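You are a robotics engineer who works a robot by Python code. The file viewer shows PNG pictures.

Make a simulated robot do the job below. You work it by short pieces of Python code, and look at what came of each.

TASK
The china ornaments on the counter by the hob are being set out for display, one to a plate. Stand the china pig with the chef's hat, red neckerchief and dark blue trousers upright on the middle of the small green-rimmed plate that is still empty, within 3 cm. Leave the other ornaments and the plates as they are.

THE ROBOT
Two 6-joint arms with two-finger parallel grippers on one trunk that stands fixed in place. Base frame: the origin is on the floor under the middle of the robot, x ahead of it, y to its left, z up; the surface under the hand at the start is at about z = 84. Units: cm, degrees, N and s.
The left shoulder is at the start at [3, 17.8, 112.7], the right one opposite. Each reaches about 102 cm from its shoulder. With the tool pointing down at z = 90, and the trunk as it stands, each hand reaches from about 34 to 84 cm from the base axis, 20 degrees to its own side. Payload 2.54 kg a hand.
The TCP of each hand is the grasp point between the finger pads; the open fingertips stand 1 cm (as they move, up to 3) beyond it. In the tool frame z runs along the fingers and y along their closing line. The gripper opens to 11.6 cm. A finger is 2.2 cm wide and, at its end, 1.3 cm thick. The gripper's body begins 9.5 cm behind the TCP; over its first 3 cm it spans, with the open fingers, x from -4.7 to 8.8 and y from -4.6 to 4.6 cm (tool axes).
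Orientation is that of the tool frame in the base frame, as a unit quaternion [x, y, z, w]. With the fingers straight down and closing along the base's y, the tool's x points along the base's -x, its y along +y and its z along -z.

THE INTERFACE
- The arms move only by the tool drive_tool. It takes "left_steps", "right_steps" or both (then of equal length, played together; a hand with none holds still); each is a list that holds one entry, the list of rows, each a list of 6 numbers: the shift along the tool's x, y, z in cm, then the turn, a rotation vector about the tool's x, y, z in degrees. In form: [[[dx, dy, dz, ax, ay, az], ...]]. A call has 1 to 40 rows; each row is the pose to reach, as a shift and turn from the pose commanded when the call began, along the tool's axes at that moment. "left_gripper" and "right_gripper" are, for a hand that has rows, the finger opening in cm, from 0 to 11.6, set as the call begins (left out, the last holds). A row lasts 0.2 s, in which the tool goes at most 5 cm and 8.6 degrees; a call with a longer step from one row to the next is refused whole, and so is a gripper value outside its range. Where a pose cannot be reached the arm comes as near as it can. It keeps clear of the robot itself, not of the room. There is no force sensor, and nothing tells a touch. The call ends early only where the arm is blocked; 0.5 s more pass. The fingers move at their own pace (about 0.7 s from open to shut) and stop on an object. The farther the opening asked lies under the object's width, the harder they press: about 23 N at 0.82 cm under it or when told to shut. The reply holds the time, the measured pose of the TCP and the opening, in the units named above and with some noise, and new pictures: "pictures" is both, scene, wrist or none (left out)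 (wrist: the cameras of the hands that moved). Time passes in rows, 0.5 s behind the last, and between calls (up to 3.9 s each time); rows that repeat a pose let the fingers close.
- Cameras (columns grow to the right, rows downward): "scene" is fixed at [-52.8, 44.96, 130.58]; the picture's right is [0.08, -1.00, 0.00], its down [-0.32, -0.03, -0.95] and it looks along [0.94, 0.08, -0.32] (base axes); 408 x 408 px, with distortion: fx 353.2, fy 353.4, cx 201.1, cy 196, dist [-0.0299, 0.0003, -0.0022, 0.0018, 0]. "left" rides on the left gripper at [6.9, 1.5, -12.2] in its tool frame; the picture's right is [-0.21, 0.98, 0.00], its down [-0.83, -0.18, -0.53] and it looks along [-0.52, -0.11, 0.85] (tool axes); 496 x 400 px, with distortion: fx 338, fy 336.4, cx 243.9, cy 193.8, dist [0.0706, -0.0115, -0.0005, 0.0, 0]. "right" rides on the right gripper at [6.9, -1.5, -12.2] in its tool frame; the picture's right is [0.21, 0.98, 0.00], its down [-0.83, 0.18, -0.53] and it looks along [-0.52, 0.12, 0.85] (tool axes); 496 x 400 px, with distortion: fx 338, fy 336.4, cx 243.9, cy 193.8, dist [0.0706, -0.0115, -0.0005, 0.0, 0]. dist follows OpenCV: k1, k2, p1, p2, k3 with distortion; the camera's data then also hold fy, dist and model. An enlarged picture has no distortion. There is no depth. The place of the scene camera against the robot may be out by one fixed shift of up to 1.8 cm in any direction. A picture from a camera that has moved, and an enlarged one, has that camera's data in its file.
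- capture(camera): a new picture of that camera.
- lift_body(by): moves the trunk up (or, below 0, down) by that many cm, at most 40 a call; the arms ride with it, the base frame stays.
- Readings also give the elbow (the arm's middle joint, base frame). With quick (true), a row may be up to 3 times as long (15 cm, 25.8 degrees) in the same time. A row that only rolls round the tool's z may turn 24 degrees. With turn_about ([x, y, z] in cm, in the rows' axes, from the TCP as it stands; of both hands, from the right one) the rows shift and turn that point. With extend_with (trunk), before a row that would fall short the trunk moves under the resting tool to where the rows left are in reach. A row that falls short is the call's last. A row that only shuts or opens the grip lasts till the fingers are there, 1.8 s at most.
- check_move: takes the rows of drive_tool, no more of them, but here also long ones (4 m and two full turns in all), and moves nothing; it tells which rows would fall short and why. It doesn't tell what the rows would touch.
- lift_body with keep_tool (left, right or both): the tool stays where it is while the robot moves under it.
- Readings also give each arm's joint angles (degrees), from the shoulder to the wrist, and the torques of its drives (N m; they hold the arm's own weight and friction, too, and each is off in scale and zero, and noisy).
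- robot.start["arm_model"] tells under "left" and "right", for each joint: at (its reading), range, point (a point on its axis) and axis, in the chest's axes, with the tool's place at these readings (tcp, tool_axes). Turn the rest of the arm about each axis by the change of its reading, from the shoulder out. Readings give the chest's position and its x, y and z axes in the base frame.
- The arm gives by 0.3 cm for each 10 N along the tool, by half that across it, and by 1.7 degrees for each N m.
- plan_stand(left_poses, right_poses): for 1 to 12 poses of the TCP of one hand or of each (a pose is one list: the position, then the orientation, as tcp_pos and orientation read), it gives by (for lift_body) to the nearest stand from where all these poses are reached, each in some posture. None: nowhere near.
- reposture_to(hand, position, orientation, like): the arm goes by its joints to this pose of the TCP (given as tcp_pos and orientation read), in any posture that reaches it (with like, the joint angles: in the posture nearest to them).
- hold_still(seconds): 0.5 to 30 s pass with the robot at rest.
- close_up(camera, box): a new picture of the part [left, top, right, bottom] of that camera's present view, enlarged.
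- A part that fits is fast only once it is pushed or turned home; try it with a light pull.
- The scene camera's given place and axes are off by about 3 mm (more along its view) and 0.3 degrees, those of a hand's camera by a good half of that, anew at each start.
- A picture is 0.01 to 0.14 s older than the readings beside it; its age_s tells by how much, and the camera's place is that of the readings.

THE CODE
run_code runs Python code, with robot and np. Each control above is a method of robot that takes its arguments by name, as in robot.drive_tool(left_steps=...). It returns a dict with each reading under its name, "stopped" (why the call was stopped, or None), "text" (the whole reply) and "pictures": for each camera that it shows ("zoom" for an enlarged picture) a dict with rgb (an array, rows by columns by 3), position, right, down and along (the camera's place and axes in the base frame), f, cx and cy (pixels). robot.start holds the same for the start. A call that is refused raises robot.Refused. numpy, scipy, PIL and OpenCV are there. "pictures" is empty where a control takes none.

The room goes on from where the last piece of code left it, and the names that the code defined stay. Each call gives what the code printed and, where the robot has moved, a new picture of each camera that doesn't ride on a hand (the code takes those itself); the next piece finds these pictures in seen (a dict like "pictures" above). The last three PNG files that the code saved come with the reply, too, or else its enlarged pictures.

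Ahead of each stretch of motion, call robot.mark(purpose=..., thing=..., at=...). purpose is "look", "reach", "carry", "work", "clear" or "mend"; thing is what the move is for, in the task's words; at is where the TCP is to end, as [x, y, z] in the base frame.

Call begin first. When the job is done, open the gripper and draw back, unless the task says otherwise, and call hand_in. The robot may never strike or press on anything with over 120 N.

Request:
begin()

```text
The code runs in /workdir/runs/start0.
clock: 0.0
left_tcp_pos: [37.28, 41.24, 108.79]
left_orientation: [-0.001, 1.0, 0.0, 0.001]
left_grip_width: 11.61
left_joint angles: [34.5, 3.1, 0.0, 116.3, 0.0, 89.9, -34.5]
left_joint torques: [0.16, -14.04, -0.59, -10.48, -0.04, 0.08, 0.03]
left_elbow: [4.63, 19.03, 147.8]
right_tcp_pos: [55.45, 4.95, 108.93]
right_orientation: [0.0, 1.0, -0.001, -0.001]
right_grip_width: 11.63
right_joint angles: [-23.5, 26.9, 0.0, 108.9, 0.0, 89.9, 23.5]
right_joint torques: [0.51, -20.58, -0.48, -8.32, 0.49, 0.32, -0.12]
right_elbow: [17.79, -11.15, 144.17]
trunk travel left (down, up): [-17.5, 36.5]
chest position: [0.26, 0.22, 112.65]
chest axes: [[1.0, 0.0, -0.0024], [0.0, 1.0, -0.0012], [0.0024, 0.0012, 1.0]]
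at 0 s; pictures: scene
```

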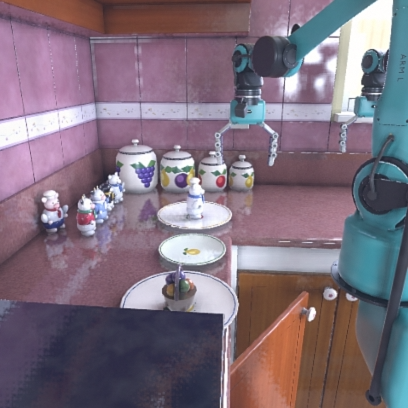

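```python
from PIL import Image
print(robot.start.keys())
print(robot.start['arm_model'])
def sv(p,name,s=1):
    im=Image.fromarray(np.asarray(p['rgb']).astype(np.uint8))
    if s!=1: im=im.resize((int(im.width*s),int(im.height*s)),Image.LANCZOS)
    im.save(name)
z1=robot.close_up(camera='scene',box=[30,160,140,270])['pictures']['zoom']
z2=robot.close_up(camera='scene',box=[110,160,270,320])['pictures']['zoom']
L0=robot.capture(camera='left')['pictures']['left']
R0=robot.capture(camera='right')['pictures']['right']
S0=robot.capture(camera='scene')['pictures']['scene']
for p in (z1,z2,L0,R0,S0): print({k:(v if k!='rgb' else v.shape) for k,v in p.items()})
sv(z1,'a.png');sv(z2,'b.png');sv(L0,'c.png',2)
```

```text
dict_keys(['stopped', 'text', 'clock', 'left_tcp_pos', 'left_orientation', 'left_grip_width', 'left_joint angles', 'left_joint torques', 'left_elbow', 'right_tcp_pos', 'right_orientation', 'right_grip_width', 'right_joint angles', 'right_joint torques', 'right_elbow', 'trunk travel left (down, up)', 'chest position', 'chest axes', 'pictures', 'arm_model'])
{'left': {'at': [34.48, 3.08, 0.0, 116.3, -0.02, 89.87, -34.47], 'range': [[-129.0, 129.0], [-52.0, 84.0], [0.0, 0.0], [28.0, 167.0], [-164.0, 164.0], [-115.0, 115.0], [-172.0, 172.0]], 'point': [[2.77, 17.7, -16.22], [2.73, 17.68, 0.16], [3.17, 17.99, 10.75], [4.21, 18.71, 35.47], [28.36, 35.29, 21.09], [36.61, 40.95, 21.11], [36.63, 40.97, 14.61]], 'axis': [[-0.0024, -0.0012, 1.0], [0.0, 0.0, 0.0], [0.0, 0.0, 0.0], [0.0, 0.0, 0.0], [-0.8243, -0.5661, -0.0027], [-0.5661, 0.8243, 0.0], [-0.004, -0.0028, 1.0]], 'slides': [False, False, False, False, False, False, False], 'tcp': [36.7, 41.02, -3.38], 'tool_axes': [[-1.0, -0.0001, -0.004], [-0.0001, 1.0, 0.0028], [0.004, 0.0028, -1.0]]}, 'right': {'at': [-23.49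, 26.91, 0.0, 108.92, -0.02, 89.92, 23.5], 'range': [[-129.0, 129.0], [-52.0, 84.0], [0.0, 0.0], [28.0, 167.0], [-164.0, 164.0], [-115.0, 115.0], [-172.0, 172.0]], 'point': [[2.77, -17.93, -16.26], [2.73, -17.95, 0.12], [7.11, -16.04, 9.59], [17.33, -11.61, 31.69], [45.67, 0.71, 21.19], [54.84, 4.7, 21.22], [54.87, 4.71, 14.72]], 'axis': [[0.0024, 0.0012, -1.0], [0.0, 0.0, 0.0], [0.0, 0.0, 0.0], [0.0, 0.0, 0.0], [0.9171, 0.3986, 0.0027], [-0.3986, 0.9171, -0.0003], [0.0039, 0.0013, -1.0]], 'slides': [False, False, False, False, False, False, False], 'tcp': [54.94, 4.73, -3.28], 'tool_axes': [[-1.0, 0.0001, -0.0039], [0.0001, 1.0, 0.0014], [0.0039, 0.0013, -1.0]]}}
{'position': array([-52.8 ,  44.96, 130.58]), 'right': array([ 0.0842, -0.9964,  0.    ]), 'down': array([-0.3216, -0.0272, -0.9465]), 'along': array([ 0.9431,  0.0797, -0.3227]), 'f': 1285.8, 'cx': 630.6, 'cy': 133.1, 'age_s': 0.04, 'rgb': (408, 408, 3)}
{'position': array([-52.8 ,  44.96, 130.58]), 'right': array([ 0.0842, -0.9964,  0.    ]), 'down': array([-0.3216, -0.0272, -0.9465]), 'along': array([ 0.9431,  0.0797, -0.3227]), 'f': 894.0, 'cx': 232.7, 'cy': 91.1, 'age_s': 0.04, 'rgb': (408, 408, 3)}
{'position': array([ 30.25,  42.76, 120.97]), 'right': array([0.2137, 0.9769, 0.0014]), 'down': array([ 0.8253, -0.1813,  0.5347]), 'along': array([ 0.5226, -0.113 , -0.845 ]), 'f': 338.0, 'cx': 243.9, 'cy': 193.8, 'fy': 336.4, 'dist': array([ 0.0706, -0.0115, -0.0005,  0.    ,  0.    ]), 'model': 'radial', 'age_s': 0.046, 'rgb': (400, 496, 3)}
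{'position': array([ 48.84,   3.5 , 121.04]), 'right': array([-0.213 ,  0.977 , -0.0021]), 'down': array([0.8263, 0.1812, 0.5332]), 'along': array([ 0.5213,  0.1119, -0.846 ]), 'f': 338.0, 'cx': 243.9, 'cy': 193.8, 'fy': 336.4, 'dist': array([ 0.0706, -0.0115, -0.0005,  0.    ,  0.    ]), 'model': 'radial', 'age_s': 0.04, 'rgb': (400, 496, 3)}
{'position': array([-52.8 ,  44.96, 130.58]), 'right': array([ 0.0842, -0.9964,  0.    ]), 'down': array([-0.3216, -0.0272, -0.9465]), 'along': array([ 0.9431,  0.0797, -0.3227]), 'f': 353.2, 'cx': 201.1, 'cy': 196.0, 'fy': 353.4, 'dist': array([-0.0299,  0.0003, -0.0022,  0.0018,  0.    ]), 'model': 'radial', 'age_s': 0.04, 'rgb': (408, 408, 3)}
at 0 s; pictures: a.png, b.png, c.png
```

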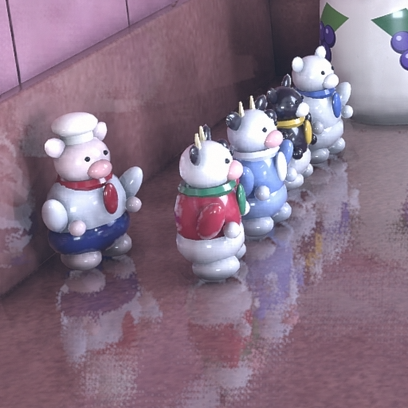

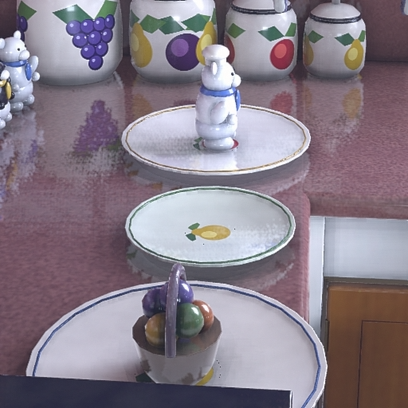

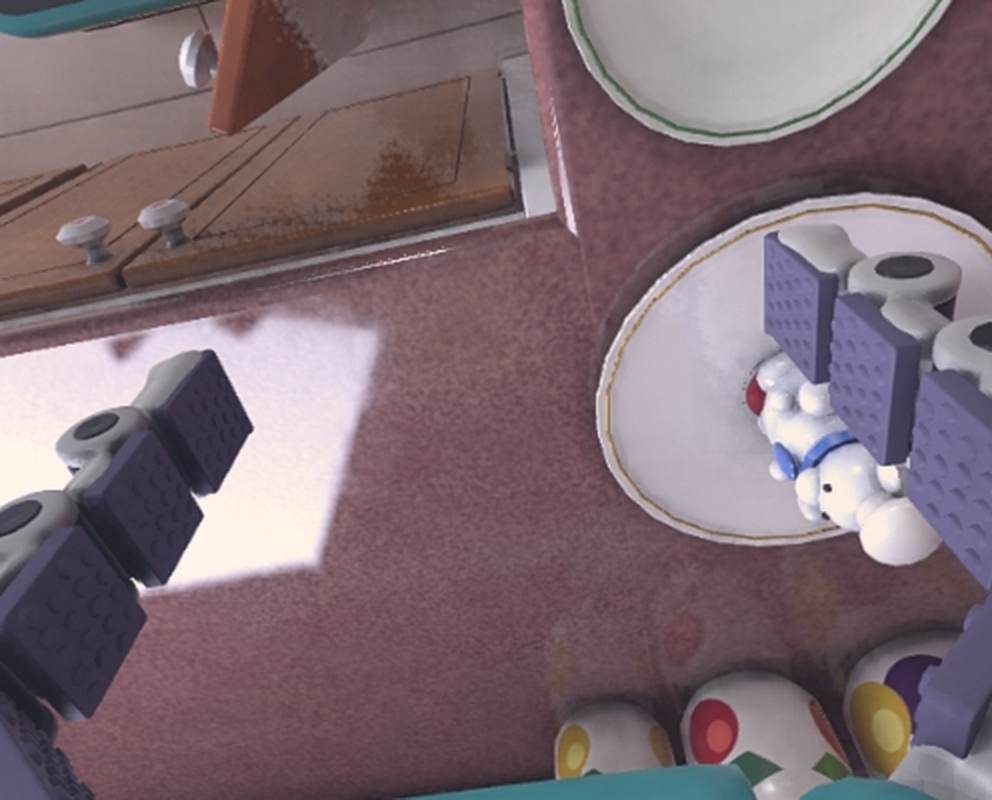

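```python
import cv2
def ray(p,u,v):
    f=p['f'];fy=p.get('fy',f)
    if 'dist' in p:
        K=np.array([[f,0,p['cx']],[0,fy,p['cy']],[0,0,1.]])
        x,y=cv2.undistortPoints(np.array([[[u,v]]],float),K,np.array(p['dist'],float))[0,0]
    else: x,y=(u-p['cx'])/f,(v-p['cy'])/fy
    d=np.array(p['along'])+x*np.array(p['right'])+y*np.array(p['down'])
    return np.array(p['position'],float),d/np.linalg.norm(d)
def onz(p,u,v,z):
    o,d=ray(p,u,v);return o+d*(z-o[2])/d[2]
def proj(p,P):
    P=np.atleast_2d(np.array(P,float))-p['position']
    c=np.stack([P@p['right'],P@p['down'],P@p['along']],1)
    f=p['f'];fy=p.get('fy',f)
    K=np.array([[f,0,p['cx']],[0,fy,p['cy']],[0,0,1.]])
    return cv2.projectPoints(c,np.zeros(3),np.zeros(3),K,np.array(p.get('dist',np.zeros(5)),float))[0][:,0]
def tri(*obs):
    A=np.zeros((3,3));b=np.zeros(3);rs=[]
    for p,u,v in obs:
        o,d=ray(p,u,v);M=np.eye(3)-np.outer(d,d);A+=M;b+=M@o;rs.append((o,M))
    X=np.linalg.solve(A,b)
    return X,[round(float(np.linalg.norm(M@(X-o))),2) for o,M in rs]
np.set_printoptions(precision=2,suppress=True)
print('hat top of bear',tri((z2,215,50),(L0,450,267)))
print('pig feet',onz(z1,92,268,84))
print('cow feet',onz(z1,212,275,84))
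print('blue cow feet',onz(z1,262,230,84))
print('plate',onz(z2,211,227,85))
print('plate2',onz(z2,217,140,85))
print('plate3',onz(z2,177,370,85))
z3=robot.close_up(camera='scene',box=[20,175,90,245])['pictures']['zoom']
z4=robot.close_up(camera='scene',box=[150,210,235,295])['pictures']['zoom']
sv(z3,'a.png',2);sv(S0,'b.png',2.5);sv(R0,'c.png',2)
```

```text
hat top of bear (array([55.51, 56.13, 98.78]), [0.29, 0.29])
pig feet [43.68 99.51 84.  ]
cow feet [43.18 88.7  84.  ]
blue cow feet [52.97 87.91 84.  ]
plate [34.36 54.7  85.  ]
plate2 [59.67 56.61 85.  ]
plate3 [ 8.97 54.79 85.  ]
at 0 s; pictures: a.png, b.png, c.png
```

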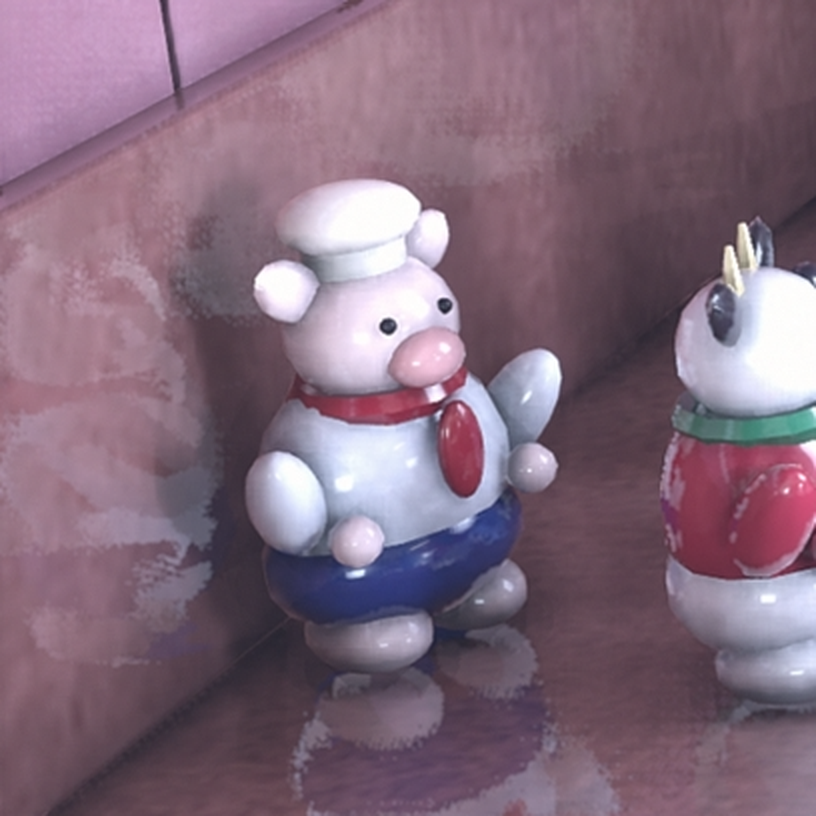

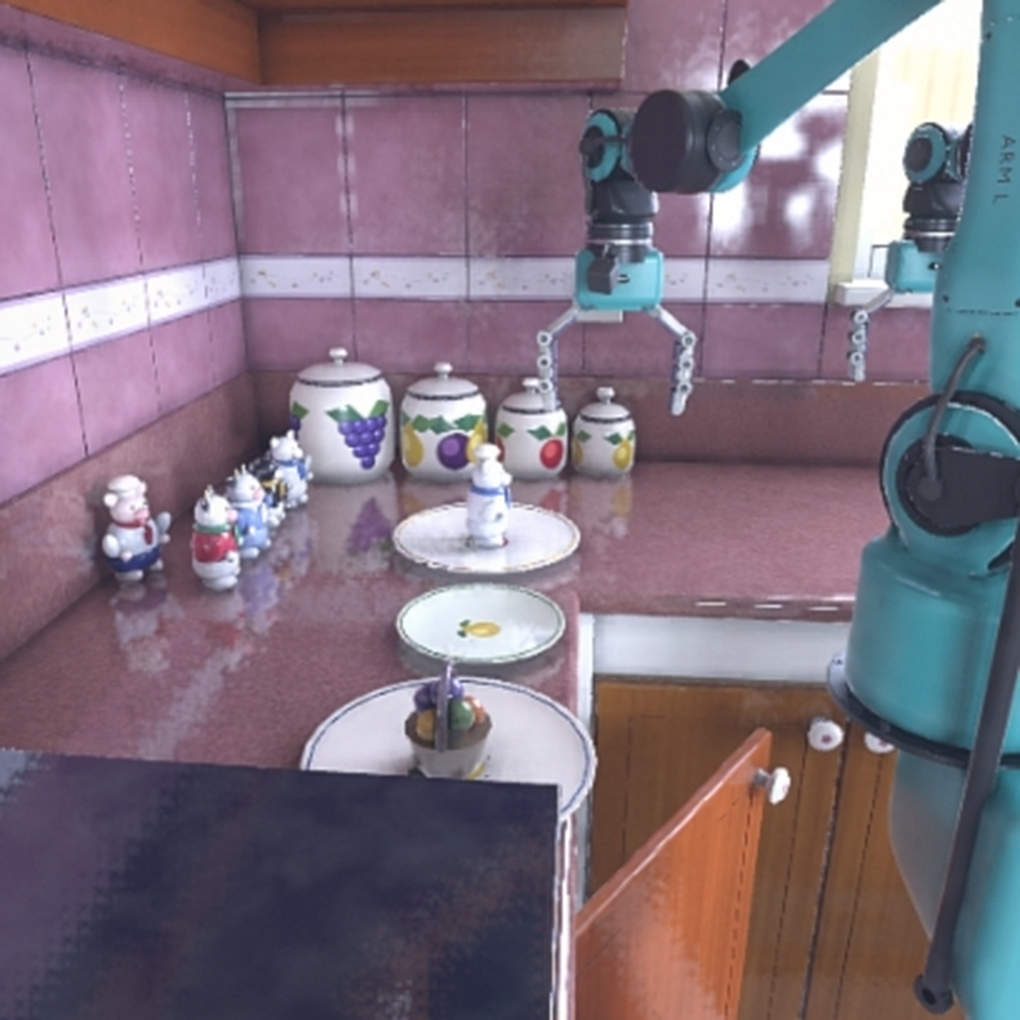

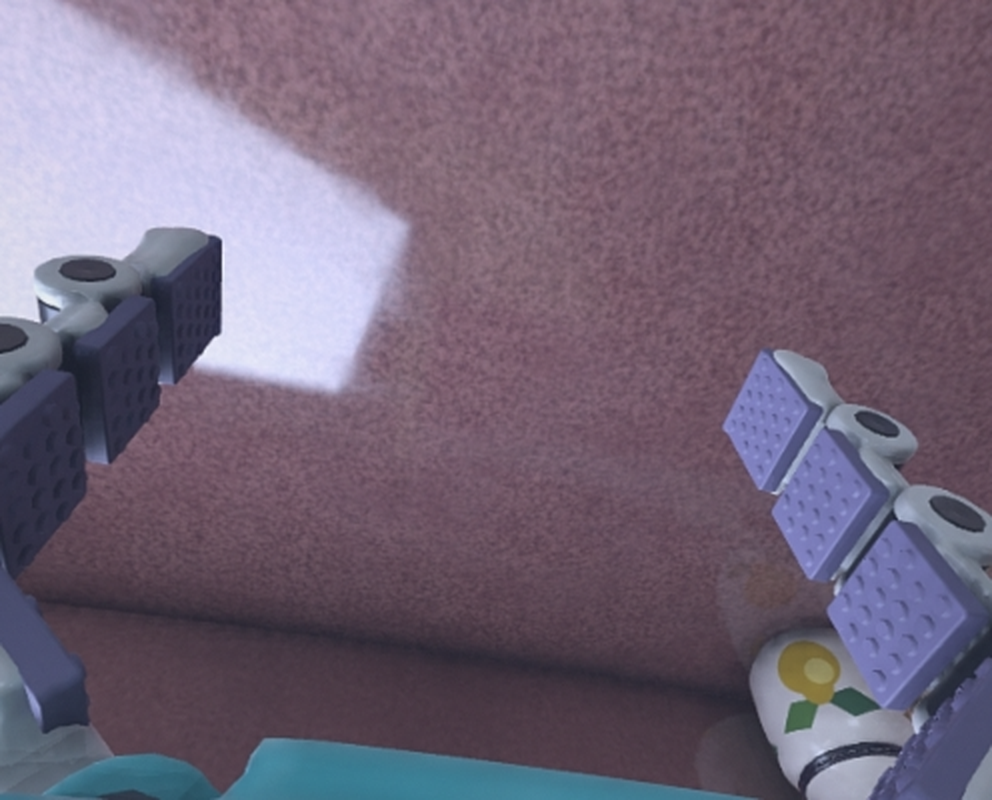

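```python
z5=robot.close_up(camera='scene',box=[0,0,136,136])['pictures']['zoom']
z6=robot.close_up(camera='scene',box=[0,140,150,290])['pictures']['zoom']
sv(z5,'a.png',2);sv(z6,'b.png',2);sv(z4,'c.png',2)
for u,v in [(0,665),(60,615),(100,585)]: print('wall base',onz(S0,u/2.5,v/2.5,84))
for u,v in [(650,462),(850,468)]: print('back wall base',onz(S0,u/2.5,v/2.5,84))
for u,v in [(60,598),(700,690)]: print('back wall base R0',onz(R0,u/2,v/2,84))
print('counter inner corner',tri((S0,578/2.5,598/2.5),(L0,578/2,236/2)))
```

```text
wall base [ 22.42 103.94  84.  ]
wall base [ 33.95 104.    84.  ]
wall base [ 42.28 103.55  84.  ]
back wall base [101.11  31.35  84.  ]
back wall base [100.33  -3.65  84.  ]
back wall base R0 [ 97.84 -20.    84.  ]
back wall base R0 [98.53 33.36 84.  ]
counter inner corner (array([44.28, 44.5 , 83.89]), [0.46, 0.46])
at 0 s; pictures: a.png, b.png, c.png
```

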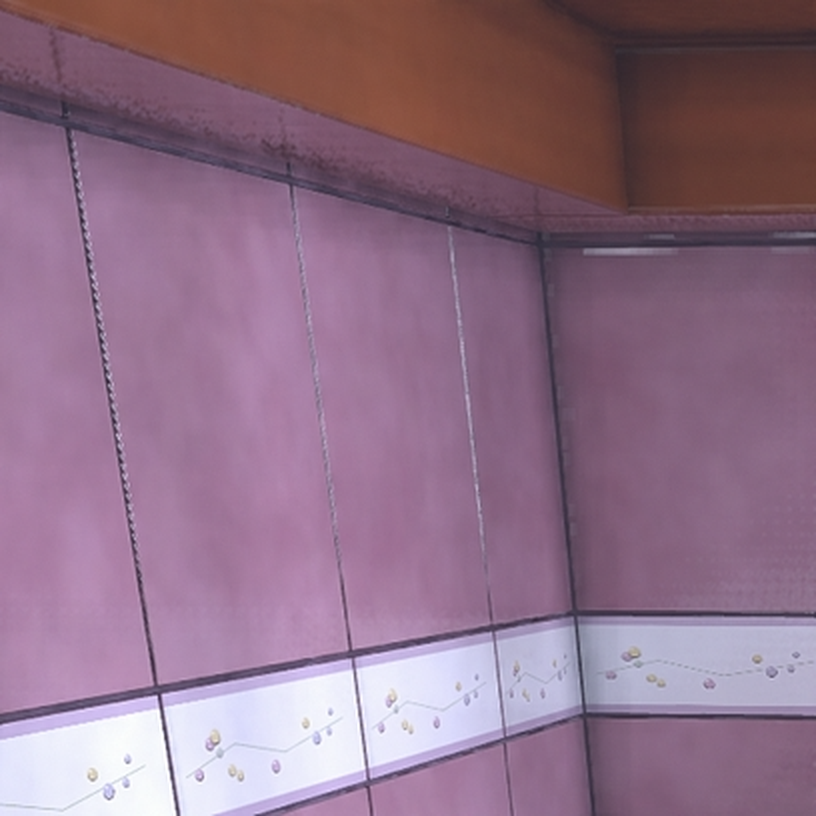

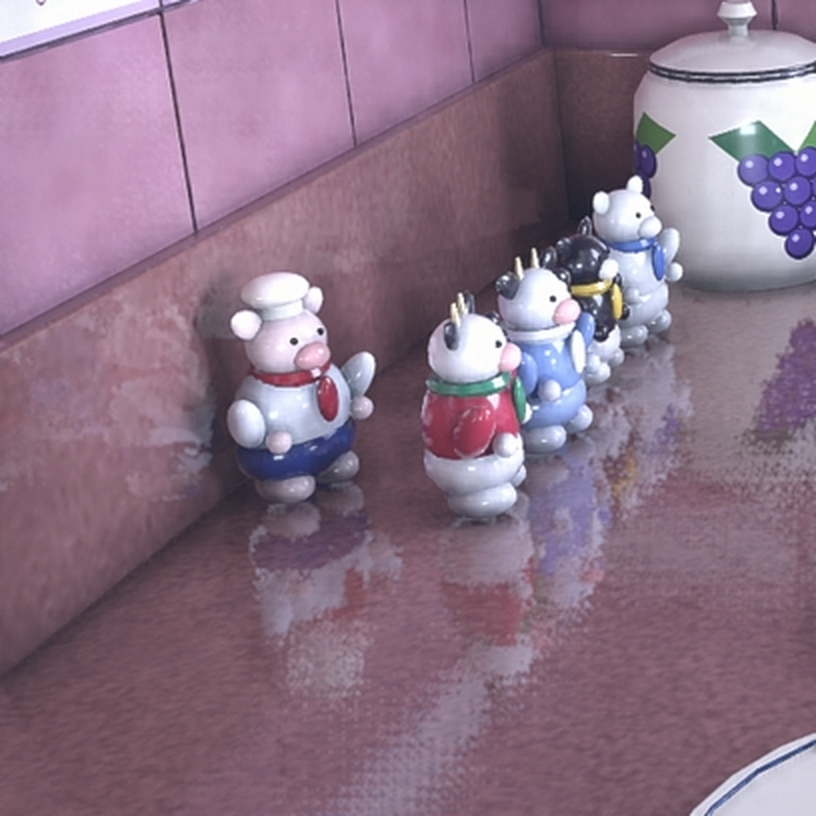

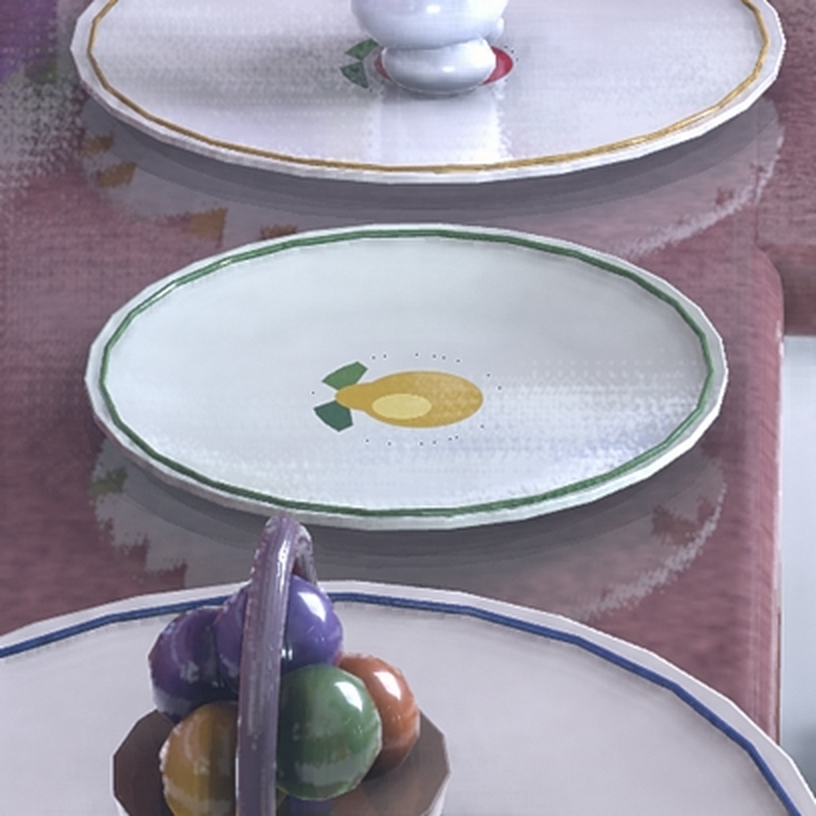

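```python
def onv(p,u,v,xy):
    o,d=ray(p,u,v);t=((np.array(xy)-o[:2])@d[:2])/(d[:2]@d[:2]);return o+t*d
def ony(p,u,v,y):
    o,d=ray(p,u,v);return o+d*(y-o[1])/d[1]
print(z3['f'])
fa=onz(z3,370/2,640/2,84.9);fb=onz(z3,478/2,594/2,84.9);print('feet',fa,fb,(fa+fb)/2)
c=np.array([44.,99.7])
for n,(u,v) in dict(hattop=(347,200),puff=(348,217),band=(355,258),ears=(355,264),head=(372,322),neck=(380,390),trou=(394,555),snout=(428,357)).items(): print(n,onv(z3,u/2,v/2,c))
ez=onv(z3,355/2,264/2,c)[2]
ea=onz(z3,286/2,291/2,ez);eb=onz(z3,423/2,237/2,ez);print('ears',ea,eb,np.linalg.norm(ea-eb),np.degrees(np.arctan2(*(eb-ea)[1::-1])))
ea=onz(z3,388/2,326/2,ez-1);eb=onz(z3,445/2,305/2,ez-1);print('eyes',ea,eb,np.degrees(np.arctan2(*(eb-ea)[1::-1])))
ea=onz(z3,356/2,541/2,89.3);eb=onz(z3,533/2,467/2,89.3);print('hands',ea,eb,np.linalg.norm(ea-eb),np.degrees(np.arctan2(*(eb-ea)[1::-1])))
dep=(np.array([44,99.7,94])-z3['position'])@z3['along'];print('px/cm',2*z3['f']/dep)
cw=onz(z6,480/2,495/2,84.9);print('cow',cw)
for n,(u,v) in dict(horn=(458,295),headtop=(468,315),head=(468,348)).items(): print(n,onv(z6,u/2,v/2,[44,89]))
print('blue horn',onv(z6,525/2,252/2,[53,88]))
print('backsplash top',ony(z6,0,350/2,104),ony(z6,250/2,215/2,104))
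print('rail',ony(z5,542/2,238/2,106),ony(z5,70/2,125/2,106),ony(z5,628/2,210/2,100),ony(z5,612/2,40/2,100))
```

```text
2007.6
feet [ 43.34 100.13  84.9 ] [46.59 98.62 84.9 ] [44.97 99.38 84.9 ]
hattop [44.16 99.41 97.32]
puff [44.15 99.44 96.85]
band [44.16 99.42 95.69]
ears [44.15 99.44 95.53]
head [44.25 99.26 93.85]
neck [44.23 99.3  91.91]
trou [44.1  99.52 87.12]
snout [44.84 98.15 92.66]
ears [ 41.92 100.18  95.53] [46.46 98.69 95.53] 4.778825911110606 -18.081610546946962
eyes [42.2  97.69 94.53] [43.9  96.96 94.53] -23.01463093686321
hands [40.05 98.22 89.3 ] [45.43 95.92 89.3 ] 5.8494309897389805 -23.16869005174121
px/cm 37.364870604314056
cow [43.38 88.45 84.9 ]
horn [44.12 88.74 96.87]
headtop [44.29 88.36 95.63]
head [44.2  88.54 93.67]
blue horn [52.92 88.2  96.69]
backsplash top [ 26.99 104.    99.4 ] [ 50.68 104.    99.29]
rail [105.62 106.   145.93] [ 48.39 106.   145.37] [107.28 100.   147.91] [106.82 100.   158.86]
at 0 s; pictures: none, as the robot has not moved
```

```python
from scipy.spatial.transform import Rotation as Rot, Slerp
from scipy.optimize import least_squares
def Rof(phi,th):
    phi,th=np.radians([phi,th]);u=np.array([np.cos(phi),np.sin(phi),0]);k=np.array([0,0,1.])
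    z=np.cos(th)*u-np.sin(th)*k;x=np.sin(th)*u+np.cos(th)*k
    return Rot.from_matrix(np.stack([x,np.cross(z,x),z],1))
def rows_from(p0,R0_,poses):
    return [[float(a) for a in np.r_[R0_.inv().apply(p-p0),(R0_.inv()*R).as_rotvec(degrees=True)]] for p,R in poses]
def steps(rows):
    r=np.vstack([np.zeros(6),rows]);Rr=Rot.from_rotvec(r[:,3:],degrees=True)
    return np.linalg.norm(np.diff(r[:,:3],axis=0),axis=1).max(),np.degrees((Rr[:-1].inv()*Rr[1:]).magnitude()).max()
M=robot.start['arm_model']['left']
ax=np.array(M['axis'],float);ax[1]=ax[3]=ax[5];pt=np.array(M['point']);at=np.array(M['at'])
CP=np.array(robot.start['chest position']);CA=np.array(robot.start['chest axes']).T
def fk(q):
    R=np.eye(3);t=np.zeros(3);pts=[]
    for i in range(7):
        pts.append(CP+CA@(R@pt[i]+t))
        if i==2: continue
        r=Rot.from_rotvec(ax[i]/np.linalg.norm(ax[i])*np.radians(q[i]-at[i])).as_matrix()
        t=t+R@(pt[i]-r@pt[i]);R=R@r
    return CP+CA@(R@np.array(M['tcp'])+t),Rot.from_matrix(CA@R@np.array(M['tool_axes']).T),pts
def ik(p,R,q0):
    def f(x):
        q=np.insert(x,2,0);a,b,_=fk(q);return np.r_[a-p,(b.inv()*R).as_rotvec()*20]
    s=least_squares(f,np.delete(q0,2));return np.insert(s.x,2,0),np.linalg.norm(s.fun)
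p_start=np.array(robot.start['left_tcp_pos']);R_start=Rot.from_quat(robot.start['left_orientation'])
print(fk(at)[0],p_start)
PHI,TH=72,48
Rg=Rof(PHI,TH);zg=Rg.apply([0,0,1]);xg=Rg.apply([1,0,0])
head=np.array([44.7,99.3,93.7])
pg=head+0.6*xg-1.7*zg
pre=pg-10*zg
print('grasp',pg,'pre',pre)
def ease(t): return t*t*(3-2*t)
def trap(t,a=0.25):
    v=1/(1-a)
    return np.where(t<a,v*t*t/(2*a),np.where(t>1-a,1-v*(1-t)**2/(2*a),v*(t-a/2)))
def bez(P,s):
    P=[np.array(x,float) for x in P]
    while len(P)>1: P=[a+(b-a)*s for a,b in zip(P[:-1],P[1:])]
    return P[0]
N=19
sl=Slerp([0,1],Rot.concatenate([R_start,Rg]))
poses=[(bez([p_start,p_start+[1,17,1.5],pre-12*zg*[1,1,0.6],pre],float(trap(np.array(i/N),.22))),sl(float(np.clip(trap(np.array(i/N),.22),0,1)))) for i in range(1,N+1)]
rows=rows_from(p_start,R_start,poses);print(steps(rows))
q=at.copy()
for p,R in poses+[(pg,Rg),(pg+[0,-1,7],Rg),(np.array([38,70,105.]),Rg),(np.array([34,53.6,96.5]),Rg)]:
    q,e=ik(p,R,q);print(p,q.round(0),round(e,2),'elbow',fk(q)[2][3].round(0))
r=robot.check_move(left_steps=[rows+rows_from(p_start,R_start,[(pg,Rg),(pg+0.8*zg,Rg),(pg+[0,-1,7],Rg),(np.array([38,70,105.]),Rg),(np.array([34,53.6,96.5]),Rg)])]);print(r['text'])
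```

```text
[ 36.95  41.24 109.13] [ 37.28  41.24 108.79]
grasp [44.49 98.64 95.36] pre [ 42.42  92.28 102.8 ]
(np.float64(4.086263142474803), np.float64(7.663329226537365))
[ 37.3   41.65 108.83] [ 35.   4.   0. 116.  -0.  90. -35.] 0.0 elbow [  5.  19. 148.]
[ 37.38  42.92 108.92] [ 35.   5.   0. 114.  -1.  90. -38.] 0.0 elbow [  6.  20. 148.]
[ 37.51  45.08 109.06] [ 36.   7.   0. 112.  -3.  90. -44.] 0.0 elbow [  7.  21. 148.]
[ 37.7   48.24 109.19] [ 38.  10.   0. 109.  -6.  90. -51.] 0.0 elbow [  8.  22. 148.]
[ 37.95  52.13 109.26] [ 40.  14.   0. 105.  -9.  89. -60.] 0.0 elbow [  9.  23. 147.]
[ 38.21  56.14 109.22] [ 42.  17.   0. 101. -12.  87. -69.] 0.0 elbow [ 11.  25. 147.]
[ 38.5   60.21 109.1 ] [ 44.  21.   0.  97. -14.  85. -77.] 0.0 elbow [ 12.  26. 146.]
[ 38.8   64.28 108.87] [ 46.  24.   0.  93. -16.  83. -86.] 0.0 elbow [ 13.  28. 145.]
[ 39.12  68.3  108.56] [ 47.  28.   0.  89. -18.  80. -95.] 0.0 elbow [ 14.  30. 144.]
[ 39.47  72.21 108.14] [  49.   31.    0.   86.  -19.   76. -103.] 0.0 elbow [ 15.  32. 143.]
[ 39.83  75.98 107.64] [  51.   35.    0.   82.  -20.   73. -111.] 0.0 elbow [ 16.  34. 142.]
[ 40.22  79.53 107.04] [  53.   38.    0.   78.  -20.   69. -120.] 0.0 elbow [ 16.  35. 141.]
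[ 40.62  82.83 106.35] [  54.   42.    0.   75.  -19.   65. -128.] 0.0 elbow [ 17.  37. 139.]
[ 41.05  85.82 105.57] [  56.   45.    0.   71.  -18.   62. -137.] 0.0 elbow [ 17.  39. 138.]
[ 41.5   88.44 104.71] [  57.   48.    0.   68.  -16.   58. -146.] 0.0 elbow [ 17.  40. 136.]
[ 41.89  90.33 103.91] [  58.   50.    0.   66.  -14.   55. -154.] 0.0 elbow [ 17.  41. 135.]
[ 42.18  91.48 103.3 ] [  59.   52.    0.   65.  -12.   53. -160.] 0.0 elbow [ 17.  42. 135.]
[ 42.36  92.09 102.93] [  60.   53.    0.   64.  -11.   52. -163.] 0.0 elbow [ 17.  42. 134.]
[ 42.42  92.28 102.8 ] [  60.   53.    0.   64.  -11.   51. -164.] 0.0 elbow [ 17.  42. 134.]
[44.49 98.64 95.36] [  61.   73.    0.   39.   -9.   56. -167.] 0.0 elbow [ 20.  47. 123.]
[ 44.49  97.64 102.36] [  60.   66.    0.   41.   -9.   60. -167.] 0.0 elbow [ 19.  46. 127.]
[ 38.  70. 105.] [  51.   20.    0.  112.  -23.   39. -146.] 0.0 elbow [ 11.  27. 146.]
[34.  53.6 96.5] [  38.   11.    0.  140.  -47.   31. -110.] 0.0 elbow [  8.  22. 147.]
every row is in reach
at 0 s; pictures: scene
```

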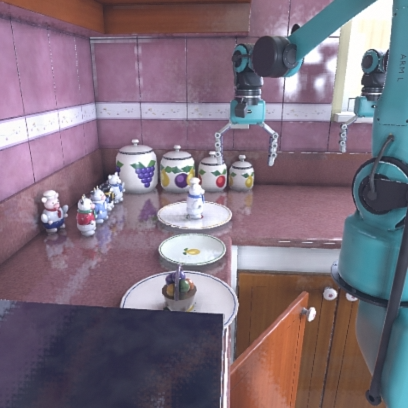

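```python
z7=robot.close_up(camera='scene',box=[205,85,295,175])['pictures']['zoom']
l1=robot.close_up(camera='left',box=[270,0,496,182])['pictures']['zoom']
l2=robot.close_up(camera='left',box=[350,160,496,290])['pictures']['zoom']
print(l1['rgb'].shape,l2['rgb'].shape)
sv(z7,'a.png',2);sv(l1,'b.png',2);sv(l2,'c.png',2)
```

```text
(394, 496, 3) (394, 496, 3)
at 0 s; pictures: a.png, b.png, c.png
```

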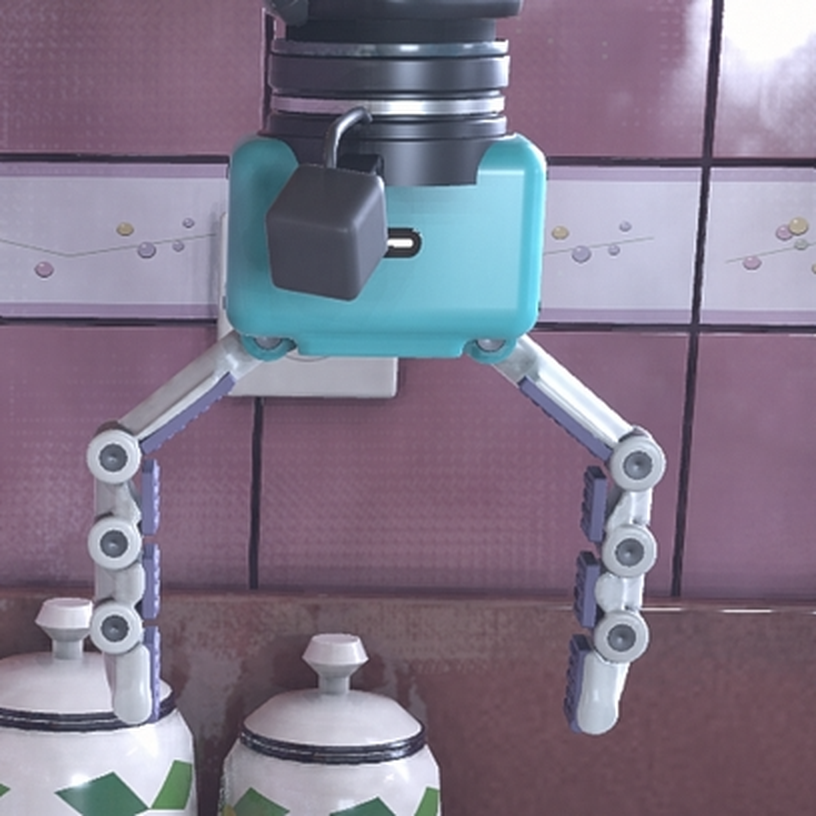

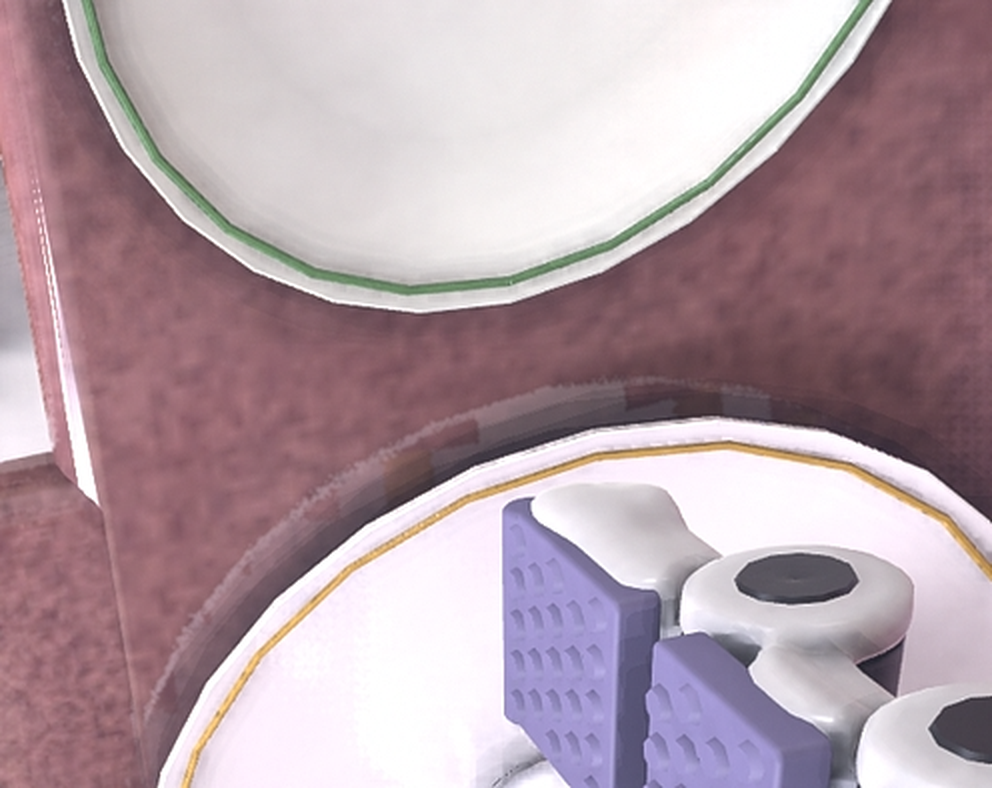

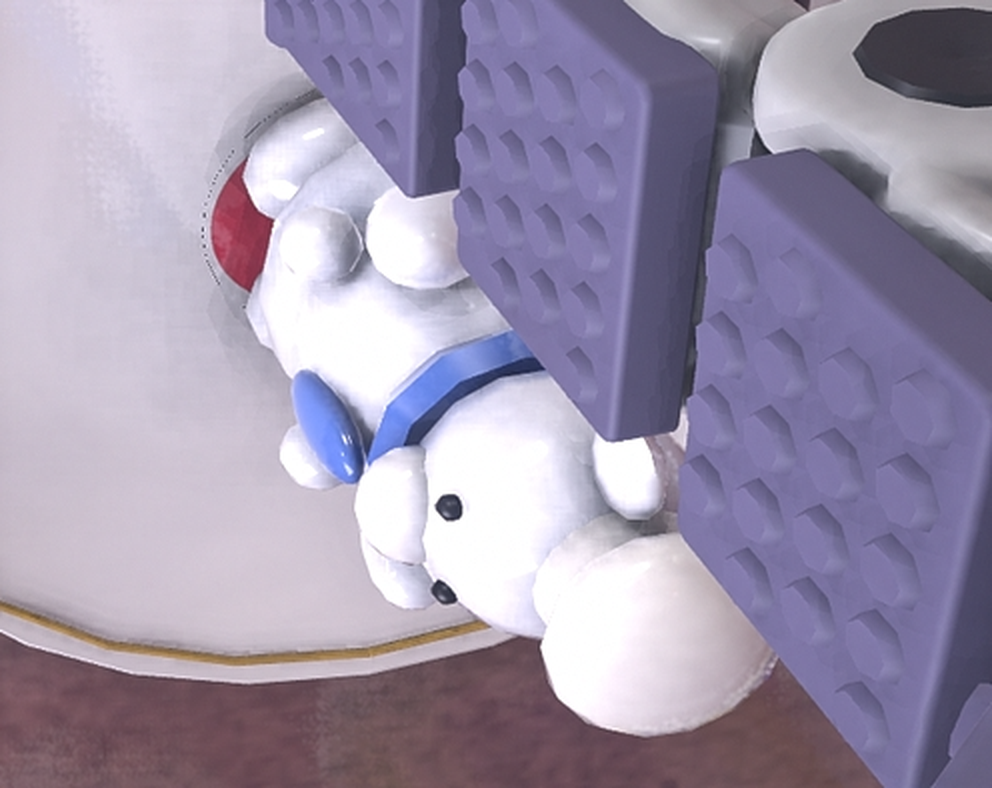

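```python
pg=head+0.6*xg-2.3*zg
robot.mark(purpose='reach',thing="china pig with the chef's hat",at=[float(a) for a in pg])
r=robot.drive_tool(left_steps=[rows],left_gripper=8.8,pictures='both')
print(r['text'])
cmd_p,cmd_R=poses[-1]
L1=r['pictures']['left'];S1=r['pictures']['scene'];r1=r
print(proj(L1,[head,[43.8,88.5,94]]))
sv(L1,'a.png',2)
z8=robot.close_up(camera='scene',box=[20,110,150,240])['pictures']['zoom'];sv(z8,'b.png',2)
```

```text
clock: 5.0
left_tcp_pos: [42.35, 92.17, 103.21]
left_orientation: [0.756, 0.549, 0.288, -0.211]
left_grip_width: 8.8
left_joint angles: [59.8, 51.6, 0.0, 113.3, -10.8, 49.1, -163.8]
left_joint torques: [0.48, -31.36, -0.75, -12.06, -0.31, -1.13, 0.02]
left_elbow: [17.26, 41.66, 134.65]
right_tcp_pos: [55.46, 4.94, 108.98]
right_orientation: [0.0, 1.0, -0.001, -0.001]
right_grip_width: 11.63
right_joint angles: [-23.3, 26.8, 0.0, 108.9, 0.0, 90.0, 23.4]
right_joint torques: [0.59, -21.05, -0.05, -8.52, 0.49, 0.29, -0.11]
right_elbow: [17.61, -11.73, 144.25]
left joints allow a turn about the tool's z of: [0.0, -330.0]
trunk travel left (down, up): [-17.5, 36.5]
chest position: [0.28, 0.16, 112.61]
chest axes: [[1.0, 0.0, -0.0026], [0.0, 1.0, -0.0024], [0.0026, 0.0024, 1.0]]
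[[245.68 106.03]
 [308.41 246.05]]
at 5 s; pictures: scene, a.png, b.png
```

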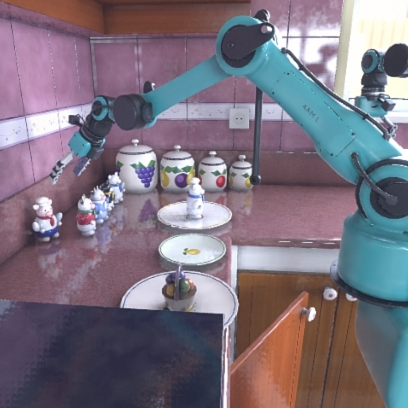

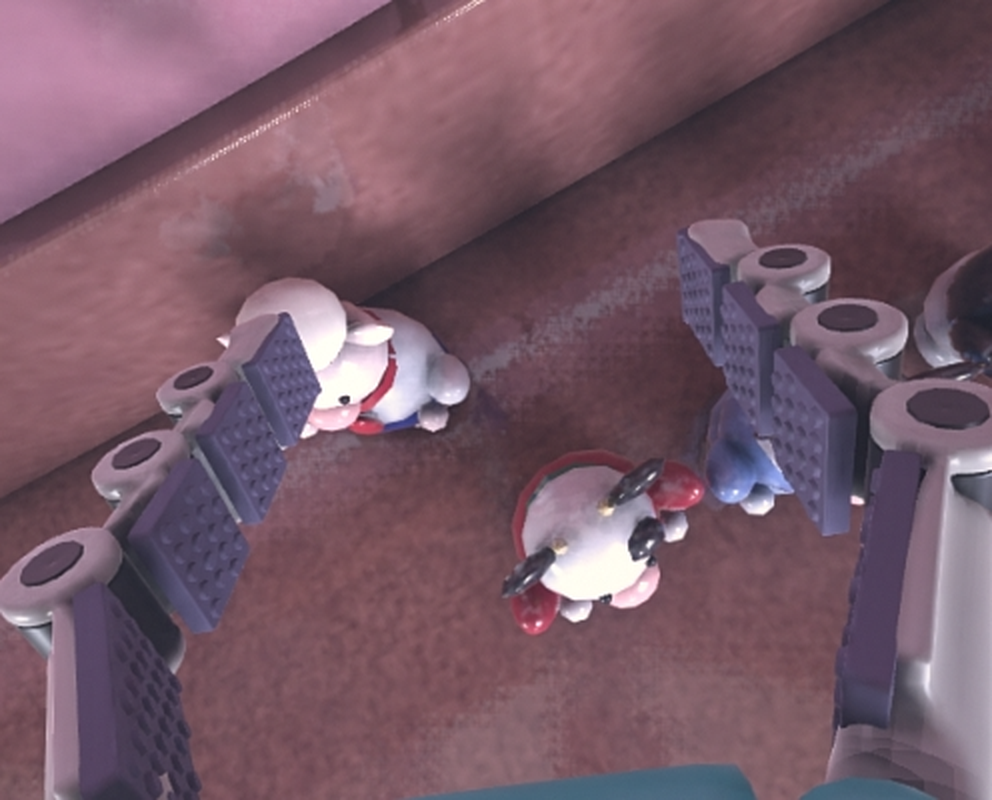

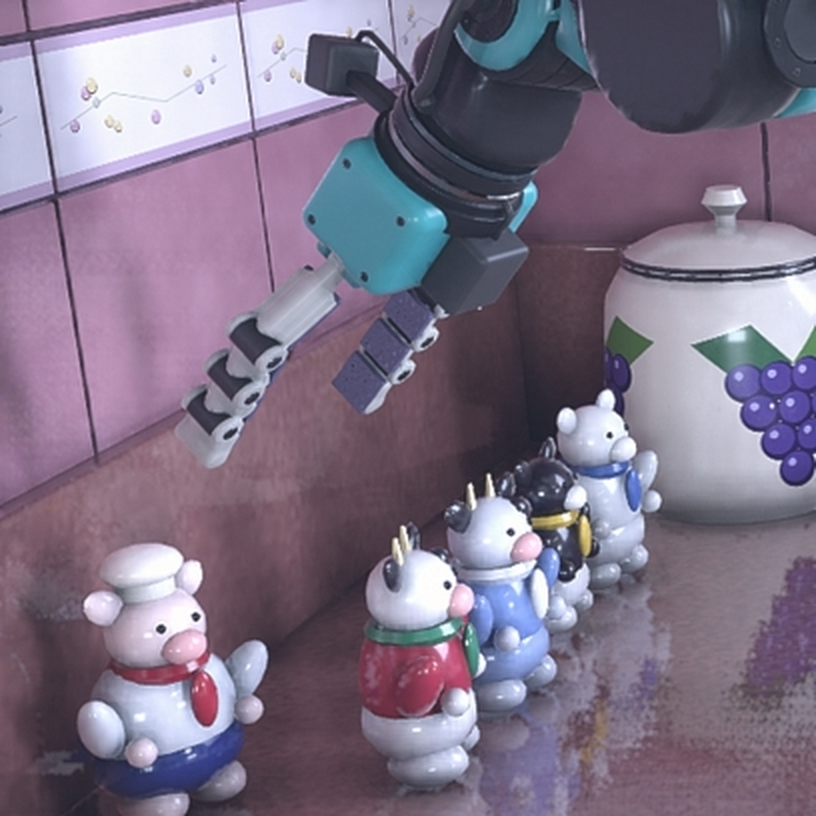

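```python
z9=robot.close_up(camera='scene',box=[12,182,82,252])['pictures']['zoom']
l3=robot.close_up(camera='left',box=[95,120,250,245])['pictures']['zoom']
l4=robot.close_up(camera='left',box=[235,205,390,330])['pictures']['zoom']
z10=robot.close_up(camera='scene',box=[60,170,130,240])['pictures']['zoom']
S2=robot.capture(camera='scene')['pictures']['scene']
sv(z9,'a.png',2);sv(l3,'b.png',2)
Image.fromarray(np.hstack([S0['rgb'][160:260,10:140],S1['rgb'][160:260,10:140],S2['rgb'][160:260,10:140]]).astype(np.uint8)).resize((1560,400),Image.LANCZOS).save('c.png')
```

```text
at 5 s; pictures: a.png, b.png, c.png
```

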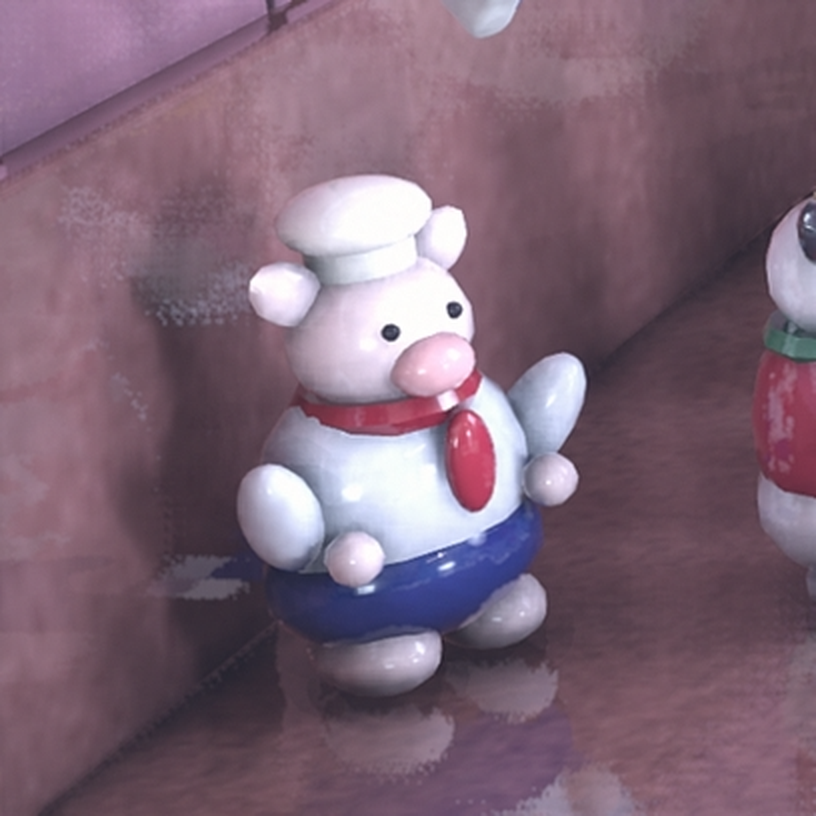

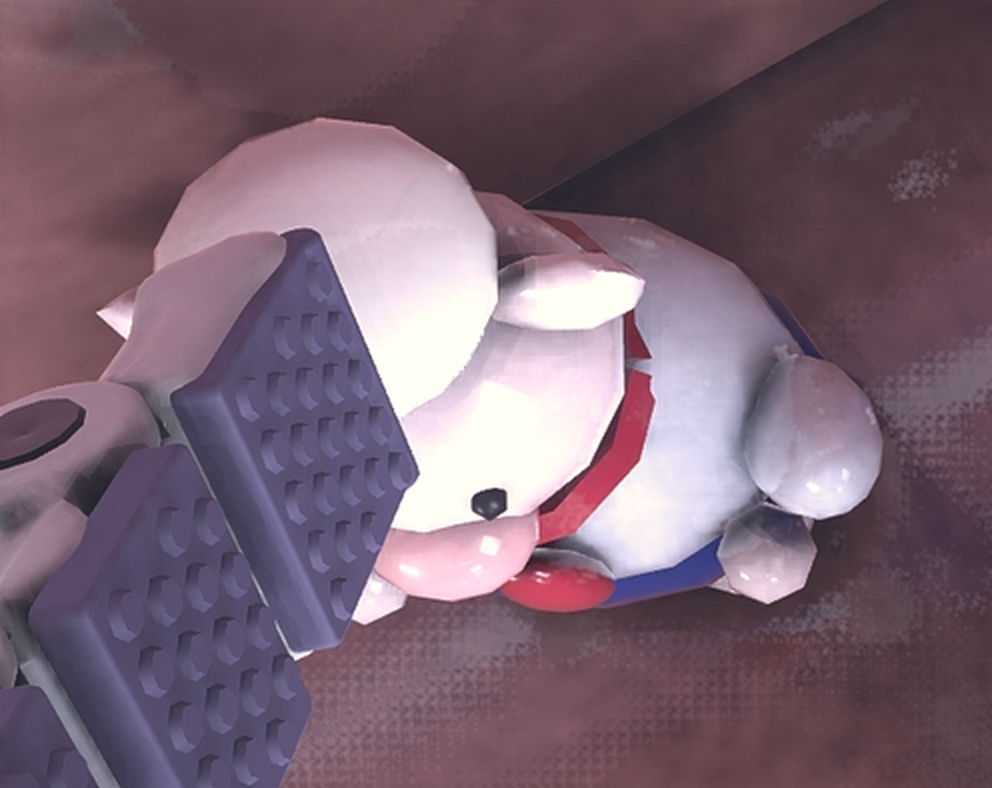

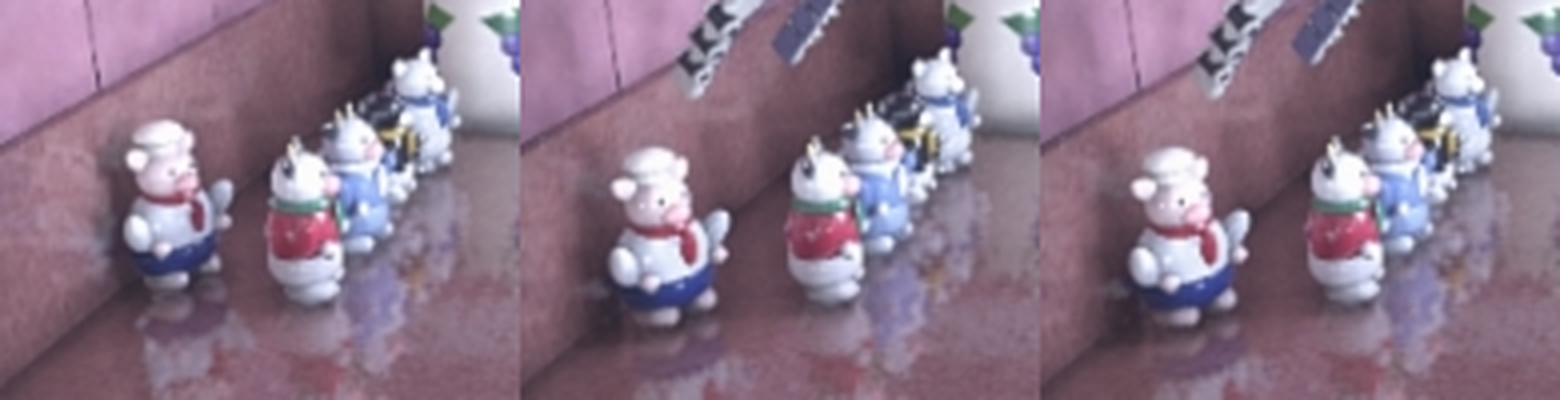

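```python
F=dict(eye=((454,310),(489,503)),hand=((551,479),(767,555)),tie=((470,460),(558,584)),earA=((252,288),(97,313)),earB=((463,213),(644,282)),snout=((433,365),(458,550)),puff=((353,214),(326,280)),arm=((547,403),(814,437)),earBc=((441,236),(568,291)))
for n,(a,b) in F.items():
    X,res=tri((z9,a[0]/2,a[1]/2),(l3,b[0]/2,b[1]/2))
    o,d=ray(z9,a[0]/2,a[1]/2);gap=(X-o)-d*((X-o)@d)
    print(n,X,2*gap)
tp=np.array(r1['left_tcp_pos']);tR=Rot.from_quat(r1['left_orientation'])
print('tool y',tR.apply([0,1,0]))
# pad corners in the tool frame from the hand camera
for n,(u,v),yy in [('L top',(286,313),-4.4),('L low',(320,391),-4.4),('R top',(679,232),4.4),('R low',(683,316),4.4)]:
    o,d=ray(L1,u/2,v/2);o=tR.inv().apply(o-tp);d=tR.inv().apply(d);P=o+d*(yy-o[1])/d[1];print(n,P,'scene px',2*proj(z8,tp+tR.apply(P)))
z11=robot.close_up(camera='scene',box=[40,140,110,210])['pictures']['zoom']
sv(z11,'a.png',2);sv(l4,'b.png',2);sv(z10,'c.png',2)
```

```text
eye [37.08 95.61 94.68] [ 0.12 -0.31 -0.12]
hand [38.78 94.69 89.42] [ 0.09 -0.21 -0.06]
tie [36.44 95.39 90.9 ] [ 0.14 -0.33 -0.12]
earA [34.47 99.17 96.09] [ 0.13 -0.35 -0.23]
earB [39.89 96.5  96.22] [ 0.17 -0.43 -0.18]
snout [36.17 95.74 93.54] [ 0.2  -0.49 -0.2 ]
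puff [37.15 97.83 97.09] [ 0.17 -0.44 -0.24]
arm [40.23 95.36 90.93] [ 0.04 -0.1  -0.03]
earBc [39.12 96.84 95.88] [ 0.11 -0.27 -0.12]
tool y [ 0.95 -0.31 -0.  ]
L top [ 1.05 -4.4   2.12] scene px [[194.86 446.77]]
L low [-1.15 -4.4   2.17] scene px [[226.43 482.47]]
R top [1.27 4.4  1.6 ] scene px [[333.04 390.31]]
R low [-0.77  4.4   1.76] scene px [[359.28 422.58]]
at 5 s; pictures: a.png, b.png, c.png
```

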